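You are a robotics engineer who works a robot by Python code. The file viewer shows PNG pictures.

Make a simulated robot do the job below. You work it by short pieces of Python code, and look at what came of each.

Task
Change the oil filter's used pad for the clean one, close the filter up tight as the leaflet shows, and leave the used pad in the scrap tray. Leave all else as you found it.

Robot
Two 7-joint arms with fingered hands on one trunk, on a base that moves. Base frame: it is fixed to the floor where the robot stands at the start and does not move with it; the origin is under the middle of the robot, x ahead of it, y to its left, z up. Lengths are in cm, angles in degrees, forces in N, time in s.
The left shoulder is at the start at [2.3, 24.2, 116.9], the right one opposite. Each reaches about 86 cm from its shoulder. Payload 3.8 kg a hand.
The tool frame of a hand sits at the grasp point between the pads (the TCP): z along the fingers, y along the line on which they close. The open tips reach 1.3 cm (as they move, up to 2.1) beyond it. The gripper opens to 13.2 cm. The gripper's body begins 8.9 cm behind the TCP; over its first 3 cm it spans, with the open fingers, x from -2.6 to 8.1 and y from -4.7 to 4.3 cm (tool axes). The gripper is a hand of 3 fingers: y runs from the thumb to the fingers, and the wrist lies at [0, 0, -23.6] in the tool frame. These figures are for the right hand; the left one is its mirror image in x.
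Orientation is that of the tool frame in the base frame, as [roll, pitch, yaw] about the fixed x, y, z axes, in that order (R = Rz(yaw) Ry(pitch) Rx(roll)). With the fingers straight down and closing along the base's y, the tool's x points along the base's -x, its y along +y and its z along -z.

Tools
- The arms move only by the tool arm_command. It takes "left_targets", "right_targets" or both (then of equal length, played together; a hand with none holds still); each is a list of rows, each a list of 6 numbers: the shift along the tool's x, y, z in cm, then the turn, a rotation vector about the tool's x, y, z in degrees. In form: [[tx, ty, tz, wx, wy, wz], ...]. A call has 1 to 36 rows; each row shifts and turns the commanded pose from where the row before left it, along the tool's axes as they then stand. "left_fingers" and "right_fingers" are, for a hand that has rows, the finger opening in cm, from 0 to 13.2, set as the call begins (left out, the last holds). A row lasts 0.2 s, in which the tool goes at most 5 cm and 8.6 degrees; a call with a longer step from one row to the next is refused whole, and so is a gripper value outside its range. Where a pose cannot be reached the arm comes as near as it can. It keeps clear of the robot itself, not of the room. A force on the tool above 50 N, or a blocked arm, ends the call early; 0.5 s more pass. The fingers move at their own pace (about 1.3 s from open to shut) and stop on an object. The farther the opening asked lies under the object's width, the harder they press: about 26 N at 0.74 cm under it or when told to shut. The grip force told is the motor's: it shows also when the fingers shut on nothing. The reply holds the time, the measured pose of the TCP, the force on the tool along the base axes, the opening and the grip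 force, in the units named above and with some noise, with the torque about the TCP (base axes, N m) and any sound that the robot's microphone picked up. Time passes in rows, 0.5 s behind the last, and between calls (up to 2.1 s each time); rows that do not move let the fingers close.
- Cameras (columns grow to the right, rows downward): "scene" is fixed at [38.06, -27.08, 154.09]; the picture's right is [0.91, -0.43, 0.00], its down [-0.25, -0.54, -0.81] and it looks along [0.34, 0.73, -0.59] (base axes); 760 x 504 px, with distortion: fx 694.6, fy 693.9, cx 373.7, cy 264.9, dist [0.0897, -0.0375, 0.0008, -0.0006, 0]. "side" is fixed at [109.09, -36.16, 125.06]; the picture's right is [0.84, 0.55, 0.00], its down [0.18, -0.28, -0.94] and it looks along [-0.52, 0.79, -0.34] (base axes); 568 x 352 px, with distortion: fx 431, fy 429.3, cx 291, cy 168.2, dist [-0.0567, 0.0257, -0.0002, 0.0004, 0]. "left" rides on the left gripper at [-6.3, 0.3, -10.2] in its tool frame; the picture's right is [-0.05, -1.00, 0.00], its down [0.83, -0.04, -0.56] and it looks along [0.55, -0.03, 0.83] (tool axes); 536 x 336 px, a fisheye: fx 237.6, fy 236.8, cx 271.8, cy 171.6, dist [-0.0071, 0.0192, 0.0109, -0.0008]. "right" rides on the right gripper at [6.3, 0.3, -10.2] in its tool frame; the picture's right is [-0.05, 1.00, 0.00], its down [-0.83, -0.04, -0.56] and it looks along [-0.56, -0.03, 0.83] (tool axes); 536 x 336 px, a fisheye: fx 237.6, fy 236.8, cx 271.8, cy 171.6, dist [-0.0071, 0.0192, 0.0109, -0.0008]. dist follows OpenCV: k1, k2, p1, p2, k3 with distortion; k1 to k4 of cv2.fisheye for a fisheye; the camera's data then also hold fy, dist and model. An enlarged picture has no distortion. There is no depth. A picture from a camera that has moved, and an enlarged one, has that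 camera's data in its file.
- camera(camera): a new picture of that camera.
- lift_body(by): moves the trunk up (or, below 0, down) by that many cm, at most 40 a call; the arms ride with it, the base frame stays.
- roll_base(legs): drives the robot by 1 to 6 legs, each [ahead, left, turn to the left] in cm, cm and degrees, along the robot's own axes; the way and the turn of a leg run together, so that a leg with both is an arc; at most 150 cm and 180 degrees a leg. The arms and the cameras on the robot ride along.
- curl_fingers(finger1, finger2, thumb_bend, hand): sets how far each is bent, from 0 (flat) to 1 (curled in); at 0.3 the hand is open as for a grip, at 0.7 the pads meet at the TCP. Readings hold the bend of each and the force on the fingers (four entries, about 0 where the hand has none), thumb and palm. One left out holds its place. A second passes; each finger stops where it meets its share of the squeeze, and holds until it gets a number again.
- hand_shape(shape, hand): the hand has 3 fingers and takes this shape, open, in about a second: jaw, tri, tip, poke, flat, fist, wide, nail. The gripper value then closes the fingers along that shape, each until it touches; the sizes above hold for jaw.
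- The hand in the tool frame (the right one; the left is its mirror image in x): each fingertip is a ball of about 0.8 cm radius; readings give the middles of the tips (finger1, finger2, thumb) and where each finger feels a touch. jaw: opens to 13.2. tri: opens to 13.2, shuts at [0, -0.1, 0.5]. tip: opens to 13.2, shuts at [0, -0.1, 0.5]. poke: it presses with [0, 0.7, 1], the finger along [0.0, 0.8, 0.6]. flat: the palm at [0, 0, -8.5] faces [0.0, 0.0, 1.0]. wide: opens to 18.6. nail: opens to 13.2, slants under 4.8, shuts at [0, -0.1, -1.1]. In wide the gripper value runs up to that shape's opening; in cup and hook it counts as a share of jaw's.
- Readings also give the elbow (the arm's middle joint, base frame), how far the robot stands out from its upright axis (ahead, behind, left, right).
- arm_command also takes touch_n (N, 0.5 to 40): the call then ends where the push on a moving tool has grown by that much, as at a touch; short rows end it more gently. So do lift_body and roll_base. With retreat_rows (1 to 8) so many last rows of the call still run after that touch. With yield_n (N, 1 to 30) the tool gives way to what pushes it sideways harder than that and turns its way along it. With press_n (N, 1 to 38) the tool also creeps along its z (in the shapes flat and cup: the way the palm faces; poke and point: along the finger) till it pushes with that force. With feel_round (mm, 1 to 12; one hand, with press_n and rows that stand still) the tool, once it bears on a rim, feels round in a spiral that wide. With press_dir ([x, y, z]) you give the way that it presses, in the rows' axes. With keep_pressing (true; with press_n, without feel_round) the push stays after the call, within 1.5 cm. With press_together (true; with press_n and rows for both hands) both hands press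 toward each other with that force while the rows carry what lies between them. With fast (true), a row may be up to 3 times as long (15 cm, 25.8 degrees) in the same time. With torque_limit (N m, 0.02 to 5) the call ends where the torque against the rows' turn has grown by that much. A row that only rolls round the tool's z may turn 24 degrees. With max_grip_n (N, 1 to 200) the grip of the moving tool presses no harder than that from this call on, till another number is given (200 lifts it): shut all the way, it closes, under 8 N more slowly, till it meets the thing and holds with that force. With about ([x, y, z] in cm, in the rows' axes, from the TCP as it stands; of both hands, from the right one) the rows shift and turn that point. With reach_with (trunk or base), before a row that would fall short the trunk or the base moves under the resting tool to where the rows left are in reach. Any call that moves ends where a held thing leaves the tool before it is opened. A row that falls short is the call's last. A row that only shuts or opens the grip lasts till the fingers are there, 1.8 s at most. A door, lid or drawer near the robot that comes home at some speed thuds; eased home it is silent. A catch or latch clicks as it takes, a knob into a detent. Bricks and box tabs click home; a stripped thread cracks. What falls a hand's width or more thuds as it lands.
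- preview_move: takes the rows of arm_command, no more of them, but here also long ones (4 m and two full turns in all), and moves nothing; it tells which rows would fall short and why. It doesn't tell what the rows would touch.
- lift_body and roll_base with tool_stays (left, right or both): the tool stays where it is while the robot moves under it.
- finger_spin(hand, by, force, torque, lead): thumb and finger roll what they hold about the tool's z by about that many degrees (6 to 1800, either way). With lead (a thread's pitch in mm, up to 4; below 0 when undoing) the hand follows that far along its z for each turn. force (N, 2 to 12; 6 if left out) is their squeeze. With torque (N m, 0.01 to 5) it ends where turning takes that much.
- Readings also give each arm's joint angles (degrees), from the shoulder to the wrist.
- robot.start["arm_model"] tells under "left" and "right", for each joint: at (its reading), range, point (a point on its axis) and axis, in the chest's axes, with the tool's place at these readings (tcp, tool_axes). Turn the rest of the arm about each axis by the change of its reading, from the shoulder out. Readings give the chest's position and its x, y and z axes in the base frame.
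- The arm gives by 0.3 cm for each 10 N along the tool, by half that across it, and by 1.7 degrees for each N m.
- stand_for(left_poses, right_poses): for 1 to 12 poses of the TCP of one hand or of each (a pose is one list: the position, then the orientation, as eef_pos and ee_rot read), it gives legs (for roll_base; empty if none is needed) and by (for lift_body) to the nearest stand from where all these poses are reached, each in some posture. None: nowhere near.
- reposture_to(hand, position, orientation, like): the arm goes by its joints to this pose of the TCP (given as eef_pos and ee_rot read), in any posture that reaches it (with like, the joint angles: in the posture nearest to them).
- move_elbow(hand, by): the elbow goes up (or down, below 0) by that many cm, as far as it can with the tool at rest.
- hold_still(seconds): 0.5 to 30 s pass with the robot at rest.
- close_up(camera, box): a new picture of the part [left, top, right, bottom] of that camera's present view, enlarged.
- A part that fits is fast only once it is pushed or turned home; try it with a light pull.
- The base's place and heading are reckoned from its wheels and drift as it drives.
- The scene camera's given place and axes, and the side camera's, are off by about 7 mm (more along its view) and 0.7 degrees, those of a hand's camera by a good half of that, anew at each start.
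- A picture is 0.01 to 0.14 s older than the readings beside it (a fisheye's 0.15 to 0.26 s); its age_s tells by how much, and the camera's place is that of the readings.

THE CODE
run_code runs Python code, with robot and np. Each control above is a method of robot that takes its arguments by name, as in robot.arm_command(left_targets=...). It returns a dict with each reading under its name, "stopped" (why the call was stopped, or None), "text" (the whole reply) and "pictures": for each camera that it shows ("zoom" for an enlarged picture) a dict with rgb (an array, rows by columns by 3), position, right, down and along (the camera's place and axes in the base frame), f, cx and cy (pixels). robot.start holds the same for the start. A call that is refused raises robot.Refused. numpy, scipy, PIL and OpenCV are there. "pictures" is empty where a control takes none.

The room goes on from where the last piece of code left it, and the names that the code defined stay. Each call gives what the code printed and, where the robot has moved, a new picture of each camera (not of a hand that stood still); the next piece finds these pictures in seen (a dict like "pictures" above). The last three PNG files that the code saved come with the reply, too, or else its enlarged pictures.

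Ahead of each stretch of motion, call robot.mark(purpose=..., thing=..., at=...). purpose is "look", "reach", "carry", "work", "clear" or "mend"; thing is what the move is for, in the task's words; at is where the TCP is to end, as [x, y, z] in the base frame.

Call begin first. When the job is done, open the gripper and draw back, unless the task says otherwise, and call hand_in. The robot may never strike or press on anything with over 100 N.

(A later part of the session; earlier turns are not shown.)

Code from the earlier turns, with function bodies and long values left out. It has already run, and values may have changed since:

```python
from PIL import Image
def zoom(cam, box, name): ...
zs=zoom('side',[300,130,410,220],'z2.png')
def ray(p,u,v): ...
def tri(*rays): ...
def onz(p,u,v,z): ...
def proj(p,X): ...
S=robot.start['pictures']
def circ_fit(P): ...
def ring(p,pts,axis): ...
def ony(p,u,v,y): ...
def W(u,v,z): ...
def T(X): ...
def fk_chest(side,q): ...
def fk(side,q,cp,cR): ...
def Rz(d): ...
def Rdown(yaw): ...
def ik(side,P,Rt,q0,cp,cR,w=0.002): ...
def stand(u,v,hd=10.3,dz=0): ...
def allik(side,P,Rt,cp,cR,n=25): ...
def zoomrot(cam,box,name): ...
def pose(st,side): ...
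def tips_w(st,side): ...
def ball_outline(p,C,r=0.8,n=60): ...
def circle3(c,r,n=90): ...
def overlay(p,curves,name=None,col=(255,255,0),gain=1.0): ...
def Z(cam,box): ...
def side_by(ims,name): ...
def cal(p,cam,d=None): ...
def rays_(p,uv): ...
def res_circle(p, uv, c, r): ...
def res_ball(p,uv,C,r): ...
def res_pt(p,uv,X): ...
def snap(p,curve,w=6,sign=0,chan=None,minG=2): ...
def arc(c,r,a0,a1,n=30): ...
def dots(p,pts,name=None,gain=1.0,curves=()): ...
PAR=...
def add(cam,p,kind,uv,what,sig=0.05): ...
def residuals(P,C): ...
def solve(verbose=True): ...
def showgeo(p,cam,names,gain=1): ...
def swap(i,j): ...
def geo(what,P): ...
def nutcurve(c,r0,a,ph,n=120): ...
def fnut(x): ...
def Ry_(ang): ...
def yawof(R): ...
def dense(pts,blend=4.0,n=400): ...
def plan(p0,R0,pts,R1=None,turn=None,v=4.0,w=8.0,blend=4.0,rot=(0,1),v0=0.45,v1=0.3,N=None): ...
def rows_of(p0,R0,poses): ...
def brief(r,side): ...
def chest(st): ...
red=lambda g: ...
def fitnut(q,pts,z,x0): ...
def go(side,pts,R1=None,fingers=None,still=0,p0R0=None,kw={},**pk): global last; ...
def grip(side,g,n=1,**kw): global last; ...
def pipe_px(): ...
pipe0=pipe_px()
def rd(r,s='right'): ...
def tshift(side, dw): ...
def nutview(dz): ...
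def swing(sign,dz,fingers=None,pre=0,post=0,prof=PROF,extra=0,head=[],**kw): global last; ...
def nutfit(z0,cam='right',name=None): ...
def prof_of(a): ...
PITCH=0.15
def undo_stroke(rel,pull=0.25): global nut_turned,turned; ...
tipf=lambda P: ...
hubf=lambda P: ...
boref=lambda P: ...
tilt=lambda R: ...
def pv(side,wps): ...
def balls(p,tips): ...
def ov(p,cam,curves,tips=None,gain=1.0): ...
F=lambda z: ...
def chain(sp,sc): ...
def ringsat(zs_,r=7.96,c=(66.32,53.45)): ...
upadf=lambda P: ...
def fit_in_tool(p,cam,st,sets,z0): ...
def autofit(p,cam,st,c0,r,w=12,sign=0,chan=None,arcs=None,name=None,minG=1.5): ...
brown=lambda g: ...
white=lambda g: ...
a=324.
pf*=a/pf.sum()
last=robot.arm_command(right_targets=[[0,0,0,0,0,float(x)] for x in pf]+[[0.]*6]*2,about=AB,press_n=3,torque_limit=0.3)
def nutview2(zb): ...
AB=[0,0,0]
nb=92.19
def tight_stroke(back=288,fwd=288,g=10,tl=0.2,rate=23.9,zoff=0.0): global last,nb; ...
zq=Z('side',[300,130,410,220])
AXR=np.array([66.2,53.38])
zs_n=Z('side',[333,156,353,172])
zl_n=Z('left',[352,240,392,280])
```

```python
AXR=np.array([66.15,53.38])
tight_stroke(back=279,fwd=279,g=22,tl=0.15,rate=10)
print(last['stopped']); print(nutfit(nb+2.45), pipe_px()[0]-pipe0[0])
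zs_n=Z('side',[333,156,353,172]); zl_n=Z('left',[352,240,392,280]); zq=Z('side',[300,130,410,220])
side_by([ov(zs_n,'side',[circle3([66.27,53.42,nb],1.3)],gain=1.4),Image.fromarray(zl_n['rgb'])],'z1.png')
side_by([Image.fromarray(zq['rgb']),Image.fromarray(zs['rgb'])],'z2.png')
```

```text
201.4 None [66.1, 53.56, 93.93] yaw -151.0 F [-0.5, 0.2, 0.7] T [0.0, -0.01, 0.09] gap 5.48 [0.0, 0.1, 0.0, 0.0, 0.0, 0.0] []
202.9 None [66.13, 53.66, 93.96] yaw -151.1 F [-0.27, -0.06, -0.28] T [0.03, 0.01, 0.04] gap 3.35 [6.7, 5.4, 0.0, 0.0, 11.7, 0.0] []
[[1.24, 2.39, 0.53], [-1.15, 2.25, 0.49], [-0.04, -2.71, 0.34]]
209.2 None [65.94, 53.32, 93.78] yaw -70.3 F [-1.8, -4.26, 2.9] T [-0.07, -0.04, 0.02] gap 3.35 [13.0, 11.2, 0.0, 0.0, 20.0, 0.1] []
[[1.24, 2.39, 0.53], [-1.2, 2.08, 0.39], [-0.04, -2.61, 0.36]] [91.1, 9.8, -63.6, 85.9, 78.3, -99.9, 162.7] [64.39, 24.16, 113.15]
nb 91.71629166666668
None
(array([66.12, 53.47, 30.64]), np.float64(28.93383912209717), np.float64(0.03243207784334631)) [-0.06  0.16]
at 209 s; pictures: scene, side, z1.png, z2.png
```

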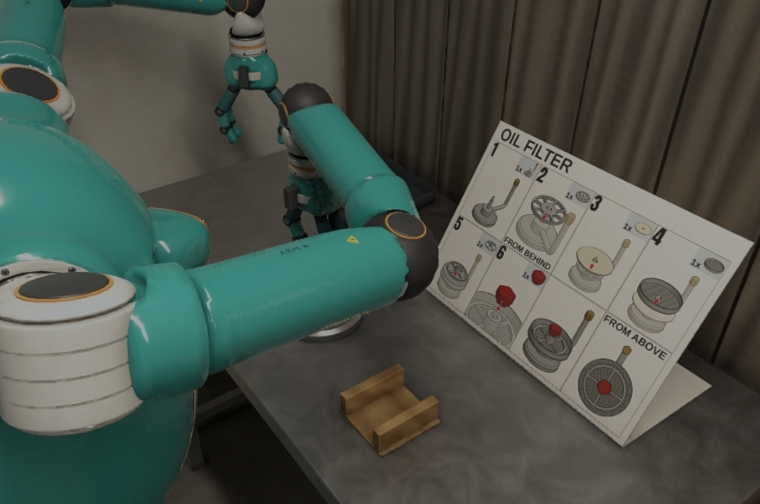

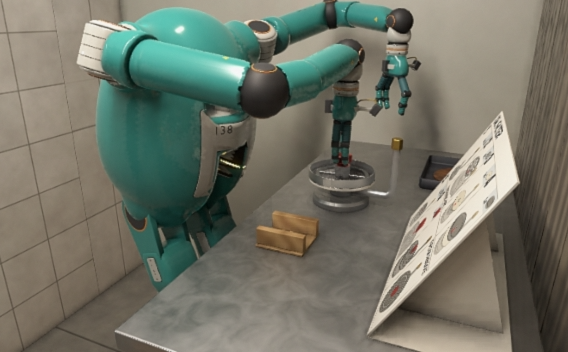

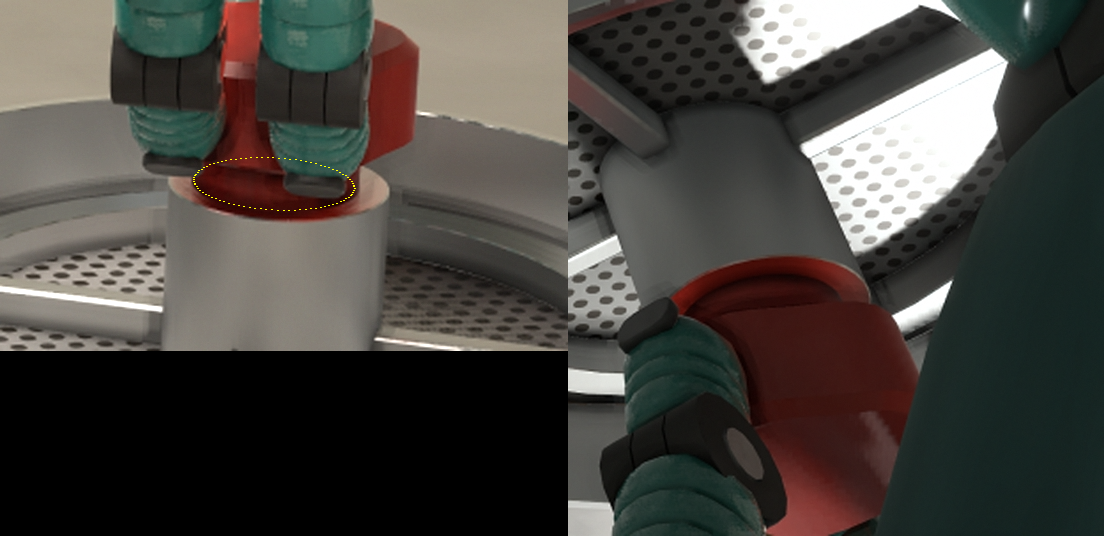

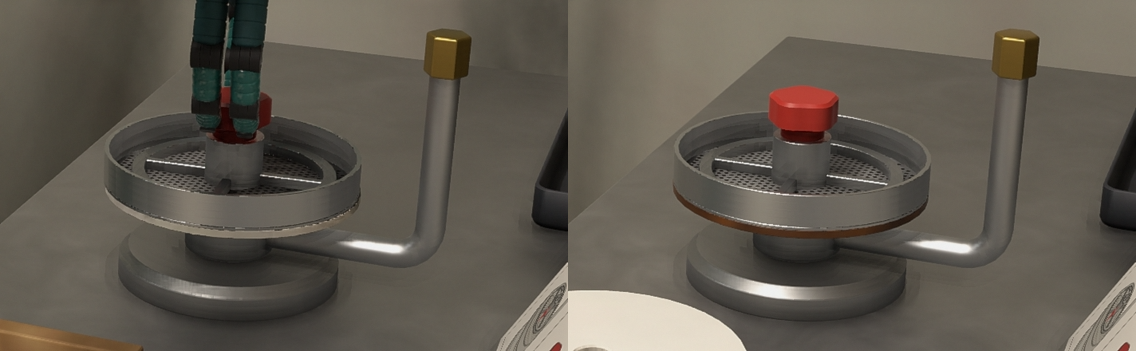

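```python
nb+=PITCH*29/360
AXR=np.array([66.05,53.36])
tight_stroke(back=259,fwd=259,g=200,tl=0.15,rate=10)
print(last['stopped']); print(nutfit(nb+2.45), pipe_px()[0]-pipe0[0]); print([l for l in last['text'].split('\n') if not l.startswith(('left_','right_'))])
zs_n=Z('side',[333,156,353,172]); zl_n=Z('left',[352,240,392,280]); zq=Z('side',[300,130,410,220]); zrS=Z('right',[200,80,350,230])
side_by([ov(zs_n,'side',[circle3([66.27,53.42,nb],1.3)],gain=1.4),Image.fromarray(zl_n['rgb']),Image.fromarray(zrS['rgb'])],'z1.png')
side_by([Image.fromarray(zq['rgb']),Image.fromarray(zs['rgb'])],'z2.png')
```

```text
212.3 None [66.17, 53.67, 93.8] yaw -171.1 F [0.3, -0.1, 0.1] T [0.01, 0.01, 0.0] gap 5.49 [0.0, 0.1, 0.1, 0.0, 0.0, 0.0] []
213.6 None [66.11, 53.57, 93.79] yaw -171.3 F [-0.4, -0.32, 0.06] T [0.01, 0.01, -0.04] gap 3.59 [5.7, 5.9, 0.0, 0.0, 11.8, 0.0] []
[[1.15, 2.5, 0.55], [-1.12, 2.43, 0.5], [-0.08, -2.84, 0.42]]
215.5 stopped in row 7 (right hand): the torque grew by the amount asked; the commanded pose is now the measured one [66.27, 53.57, 93.7] yaw 135.2 F [1.5, -1.3, 0.5] T [0.02, 0.02, -0.17] gap 3.55 [10.8, 12.1, 0.1, 0.1, 25.3, 0.0] []
[[1.21, 2.38, 0.5], [-1.22, 2.27, 0.5], [0.05, -2.69, 0.33]] [97.1, 12.1, -70.3, 85.7, 84.7, -93.0, -42.0] [64.97, 23.72, 116.04]
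nb 91.70625000000001
stopped in row 7 (right hand): the torque grew by the amount asked; the commanded pose is now the measured one
(array([66.32, 53.45, 60.17]), np.float64(-3.0321937916748567), np.float64(0.021003622586344257)) [-0.06  0.16]
['time: 215.5', "right joints allow a turn about the tool's z of: [220.0, -130.0]", 'trunk travel left (down, up): [-47.0, 1.2]', 'robot x, y, heading: [29.73, 39.79, 0.8]', 'stands out: [44.8, 28.0, 61.7, 31.0]', 'chest position: [28.81, 39.99, 117.43]', 'chest axes: [[0.9838, 0.0146, -0.1787], [-0.0148, 0.9999, 0.0001], [0.1787, 0.0025, 0.9839]]', 'stopped in row 7 (right hand): the torque grew by the amount asked; the commanded pose is now the measured one']
at 216 s; pictures: scene, right, side, z1.png, z2.png
```

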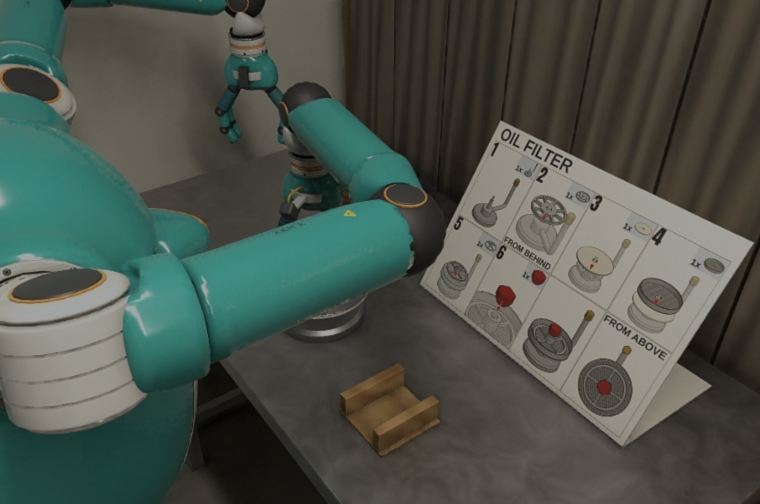

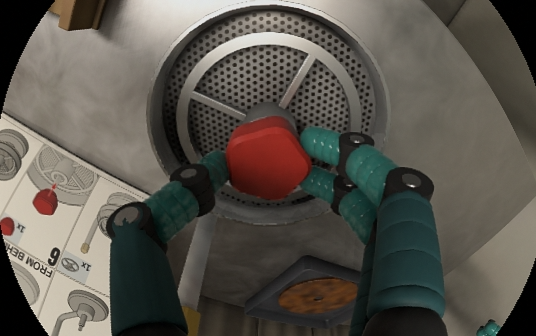

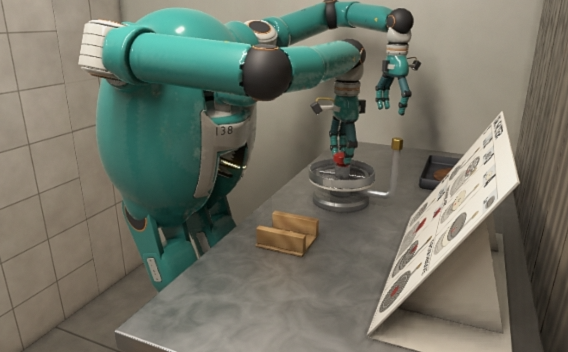

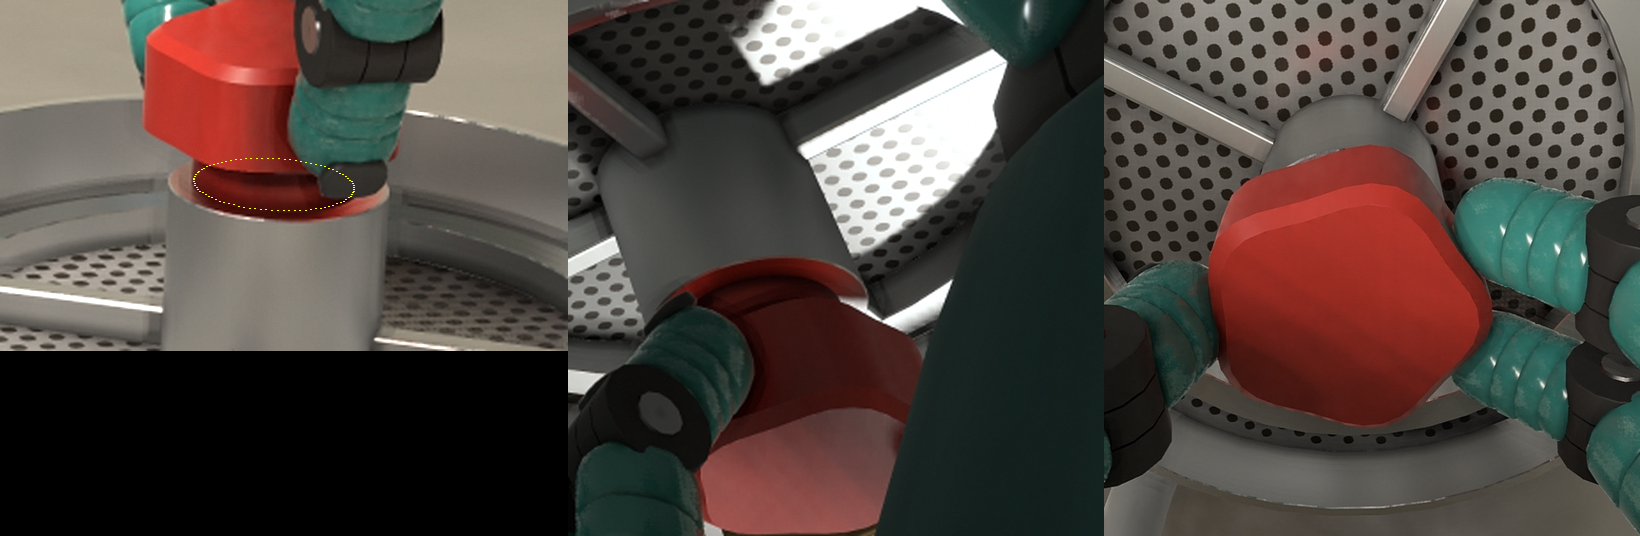

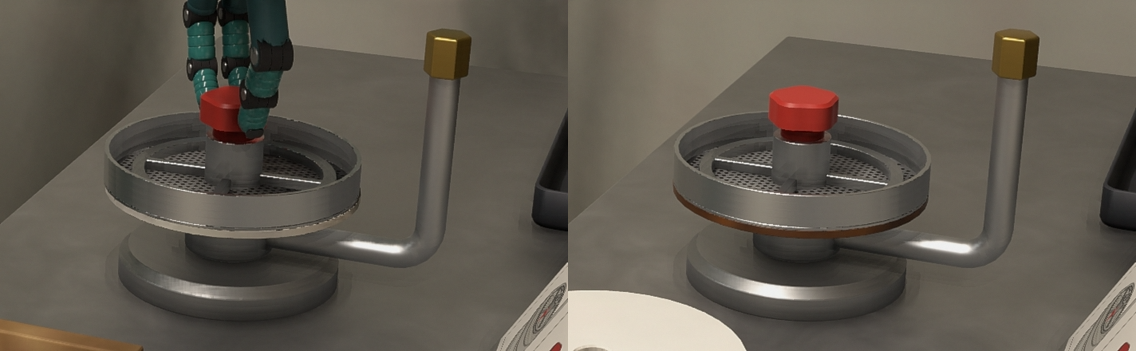

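```python
pipe1=pipe_px()
robot.mark(purpose='work',thing="oil filter's red nut",at=list(last['right_eef_pos']))
for i in range(4):
    last=robot.arm_command(right_targets=[[0,0,0,0,0,3.0]]*2); rd(last)
    d=pipe_px()[0]-pipe1[0]; x,rel,c=nutfit(94.13); print('   pipe',d,'nut phase',round(x[2]%72,1),'rel',round(rel,1))
    if np.linalg.norm(d)>0.15 or last['right_torque'][2]>0.4 or last['stopped']: break
print([l for l in last['text'].split('\n') if not l.startswith(('left_','right_'))])
zq=Z('side',[300,130,410,220]); zrS=Z('right',[200,80,350,230])
side_by([Image.fromarray(zq['rgb']),Image.fromarray(zrS['rgb'])],'z1.png')
```

```text
216.3 None [66.28, 53.56, 93.7] yaw 129.8 F [0.3, -0.7, -0.4] T [0.01, 0.01, 0.22] gap 3.53 [14.2, 11.6, 0.1, 0.0, 23.5, 0.0] []
   pipe [-0.  0.] nut phase 57.0 rel -0.8
217.0 None [66.28, 53.56, 93.71] yaw 123.8 F [2.6, -0.2, -0.9] T [-0.01, 0.01, 0.29] gap 3.53 [13.9, 11.5, 0.0, 0.0, 23.6, 0.1] []
   pipe [-0.  0.] nut phase 51.2 rel -0.6
217.7 None [66.29, 53.55, 93.7] yaw 118.2 F [4.1, -0.6, 0.9] T [0.02, 0.0, 0.37] gap 3.53 [14.6, 11.3, 0.0, 0.0, 23.7, 0.0] []
   pipe [0. 0.] nut phase 45.1 rel -1.1
218.3 None [66.31, 53.55, 93.7] yaw 112.2 F [3.5, -0.7, 0.5] T [0.02, 0.03, 0.39] gap 3.53 [15.2, 11.1, 0.0, 0.0, 23.6, 0.0] []
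   pipe [0. 0.] nut phase 39.6 rel -0.6
['time: 218.3', "right joints allow a turn about the tool's z of: [190.0, -150.0]", 'trunk travel left (down, up): [-47.0, 1.2]', 'robot x, y, heading: [29.74, 39.79, 0.8]', 'stands out: [44.8, 28.0, 61.7, 31.0]', 'chest position: [28.84, 40.0, 117.43]', 'chest axes: [[0.9837, 0.0146, -0.179], [-0.0148, 0.9999, 0.0001], [0.179, 0.0026, 0.9839]]']
at 218 s; pictures: scene, right, side, z1.png
```

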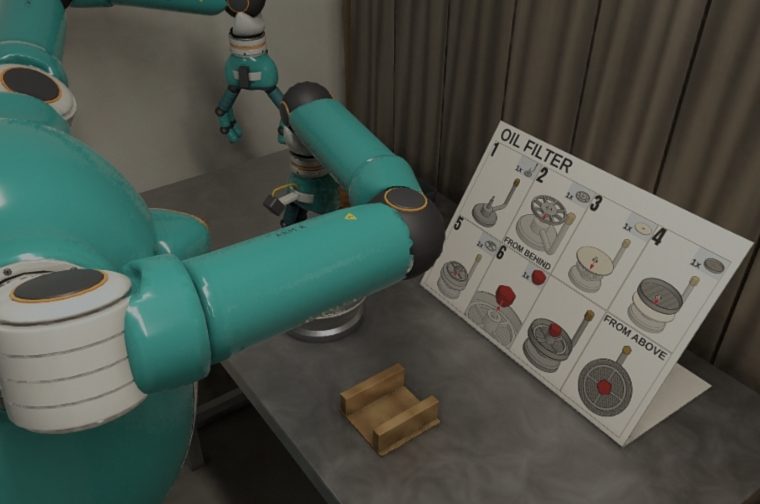

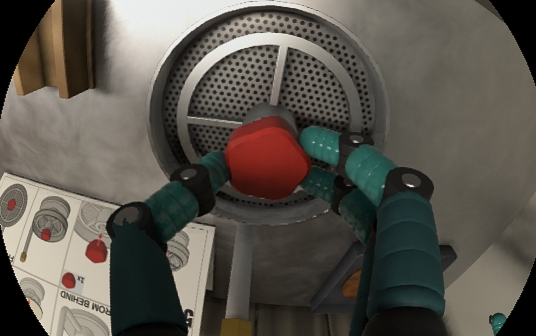

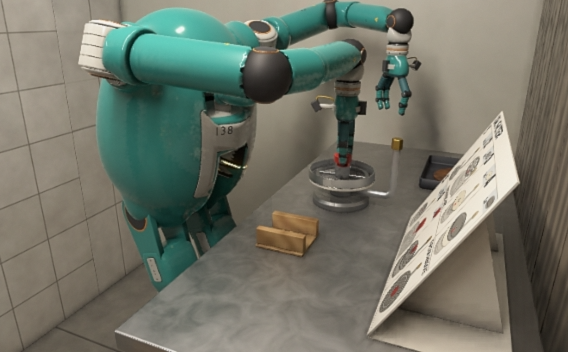

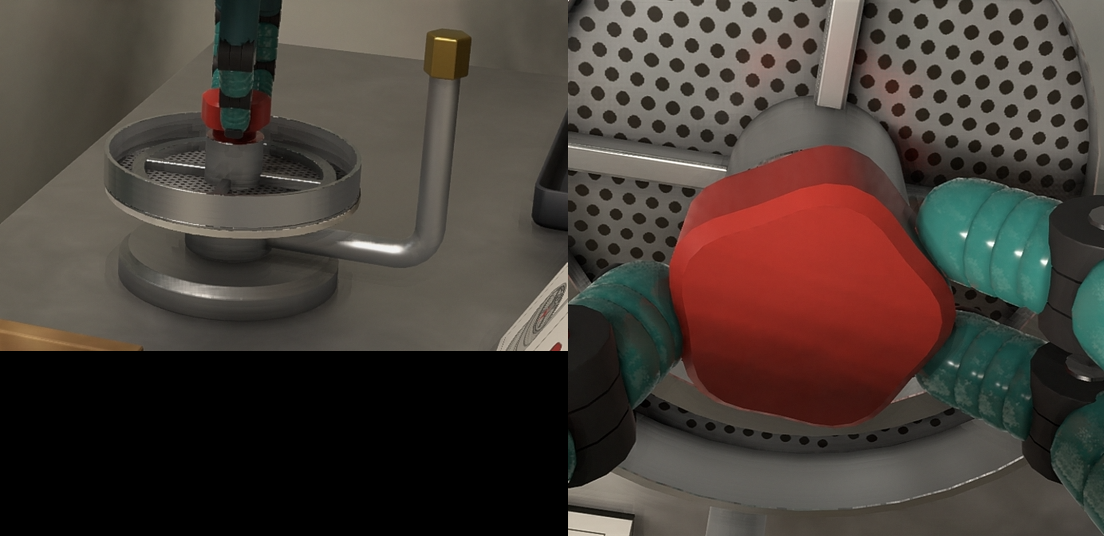

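```python
last=robot.arm_command(right_targets=[[0,0,0,0,0,3.4]]*3+[[0.]*6]); rd(last)
d=pipe_px()[0]-pipe1[0]; x,rel,c=nutfit(94.13); print('   pipe',d,'nut phase',round(x[2]%72,1),'rel',round(rel,1))
print([l for l in last['text'].split('\n') if not l.startswith(('left_','right_'))])
zq=Z('side',[300,130,410,220]); zrS=Z('right',[200,80,350,230])
side_by([Image.fromarray(zq['rgb']),Image.fromarray(zrS['rgb'])],'z1.png')
```

```text
219.2 None [66.32, 53.55, 93.7] yaw 102.2 F [1.6, -2.8, 0.3] T [0.0, 0.04, 0.58] gap 3.53 [17.6, 9.6, 0.0, 0.0, 24.7, 0.0] []
   pipe [0. 0.] nut phase 30.9 rel 0.7
['time: 219.2', "right joints allow a turn about the tool's z of: [180.0, -160.0]", 'trunk travel left (down, up): [-47.0, 1.2]', 'robot x, y, heading: [29.73, 39.79, 0.8]', 'stands out: [44.8, 28.0, 61.6, 31.1]', 'chest position: [28.82, 39.96, 117.43]', 'chest axes: [[0.9838, 0.0146, -0.1788], [-0.0147, 0.9999, 0.0003], [0.1788, 0.0023, 0.9839]]']
at 219 s; pictures: scene, right, side, z1.png
```

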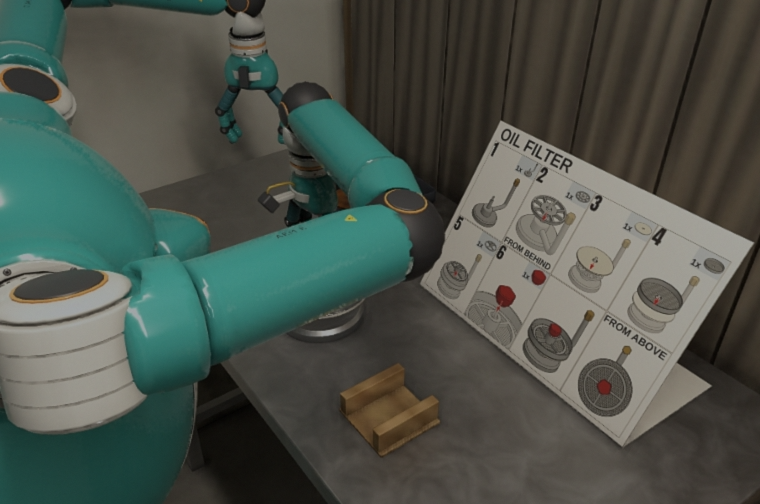

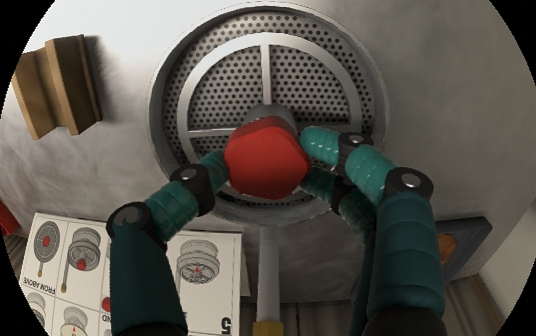

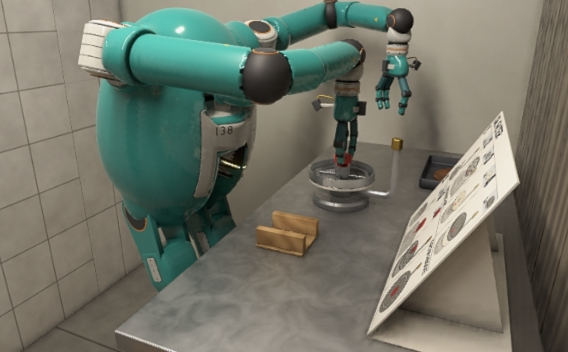

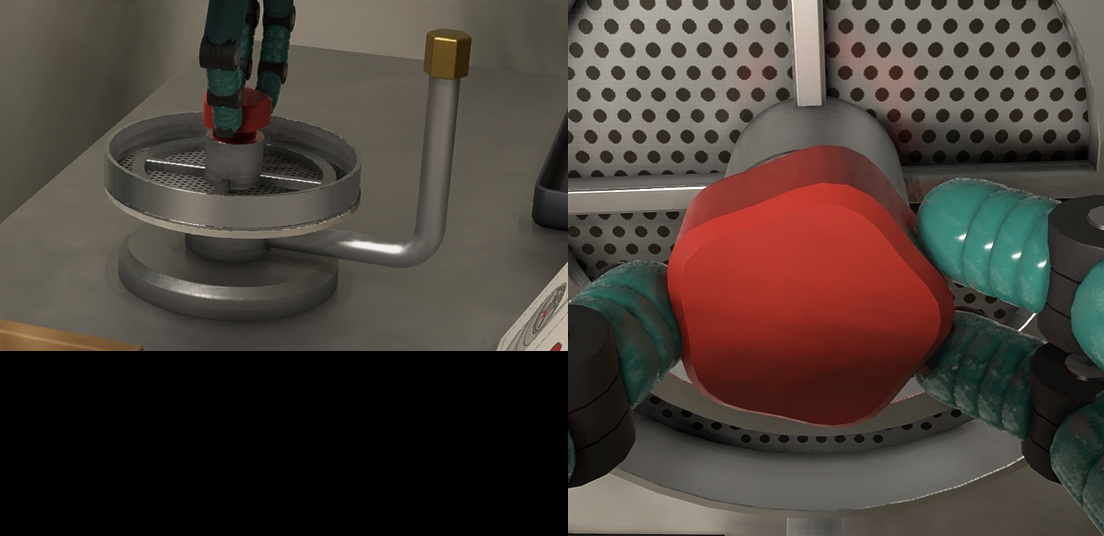

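```python
END=np.array([62.,36.,106.])
robot.mark(purpose='clear',thing="oil filter's red nut",at=list(END))
last=robot.arm_command(right_targets=[[0.]*6,[0.]*6,[0,0,-0.5,0,0,0]],right_fingers=9.0); rd(last)
p0,R0=pose(last,'right')
go('right',[[p0[0],p0[1],102.],END],R0,blend=4,still=1); rd(last)
zq=Z('side',[300,130,410,220]); zrE=Z('right',[290,20,480,200]); zlE2=Z('left',[320,0,520,120]); zn2=Z('side',[328,148,358,175])
side_by([Image.fromarray(zq['rgb']),Image.fromarray(zs['rgb'])],'z1.png')
cv=[nutcurve([66.27,53.42,z],2.06,0.125,31) for z in (PAR['z_nut']-0.15,92.62)]+[circle3(*hubf(PAR))]
side_by([Image.fromarray(zrE['rgb']),Image.fromarray(zlE2['rgb']),ov(zn2,'side',cv)],'z2.png')
side_by([Image.fromarray(S['side']['rgb']),Image.fromarray(robot.camera(camera='side')['pictures']['side']['rgb'])],'z3.png')
```

```text
221.3 None [66.3, 53.62, 94.11] yaw 101.4 F [0.3, -0.6, -0.4] T [0.01, 0.0, -0.01] gap 8.91 [0.0, 0.1, 0.0, 0.0, 0.0, 0.1] []
223.4 None [61.95, 35.99, 106.21] yaw 101.2 F [0.1, -0.1, -0.3] T [0.01, -0.01, -0.04] gap 8.91 [0.1, 0.1, 0.1, 0.0, 0.1, 0.1] []
at 223 s; pictures: scene, right, side, z1.png, z2.png, z3.png
```

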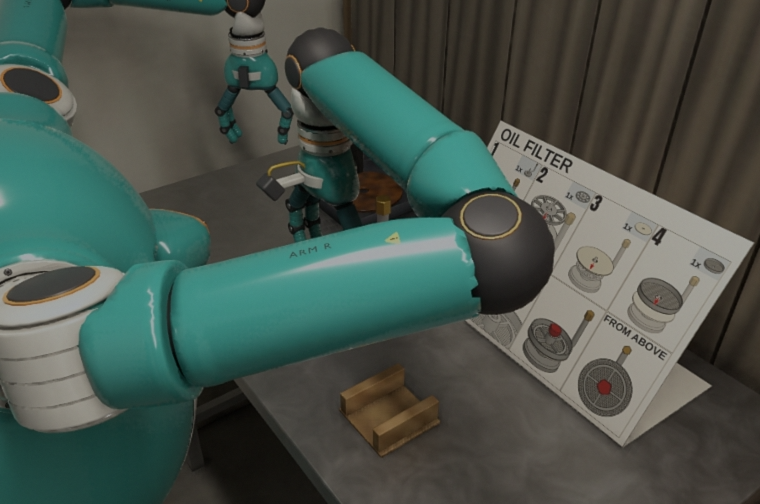

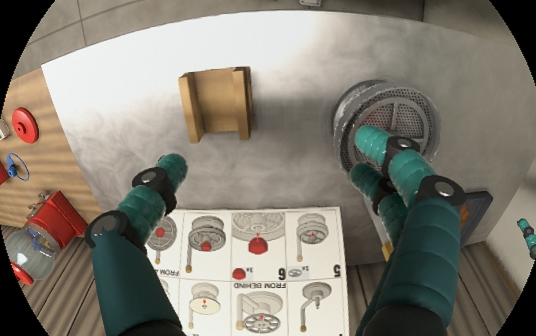

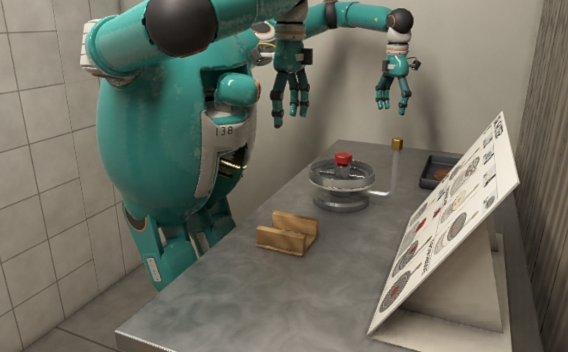

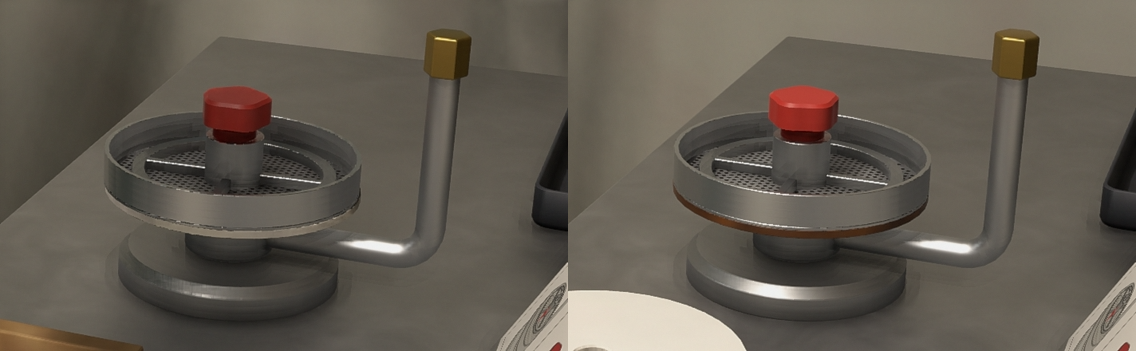

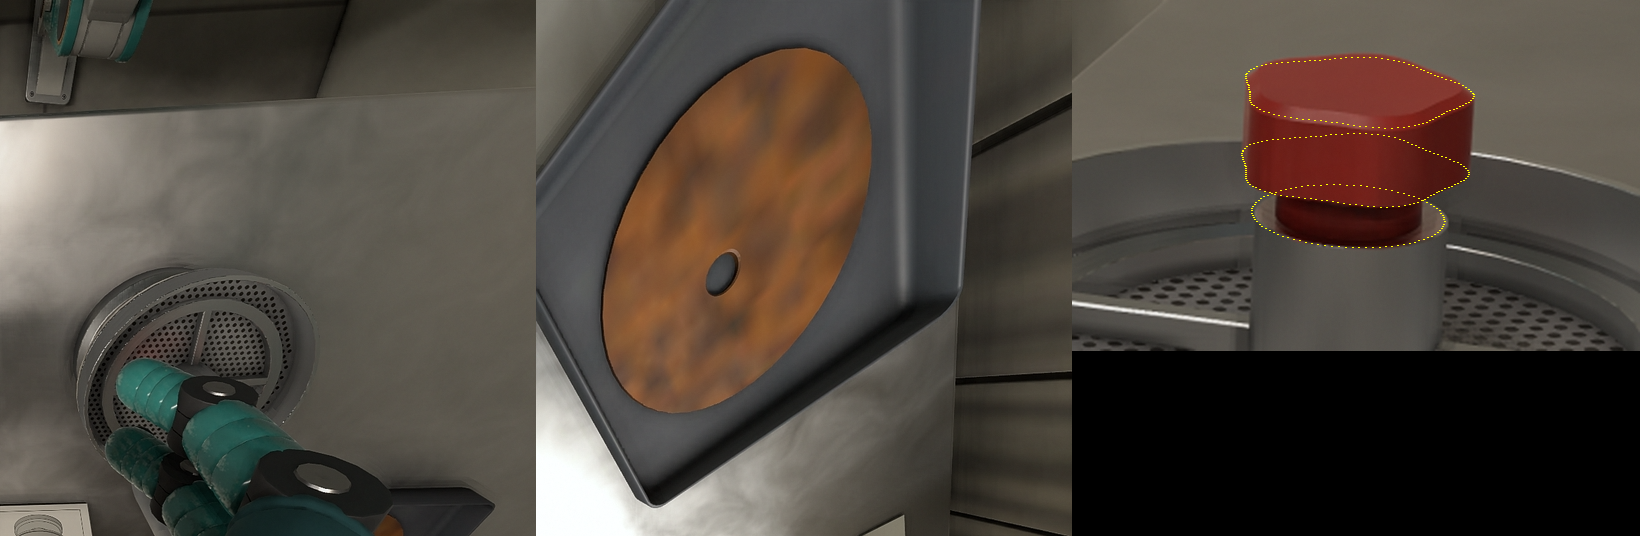

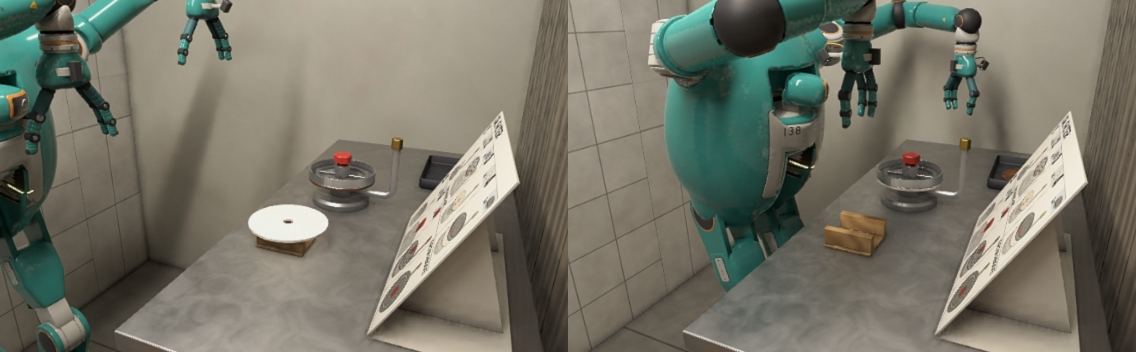

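Request:
hand_in()

```text
Handed in.
```

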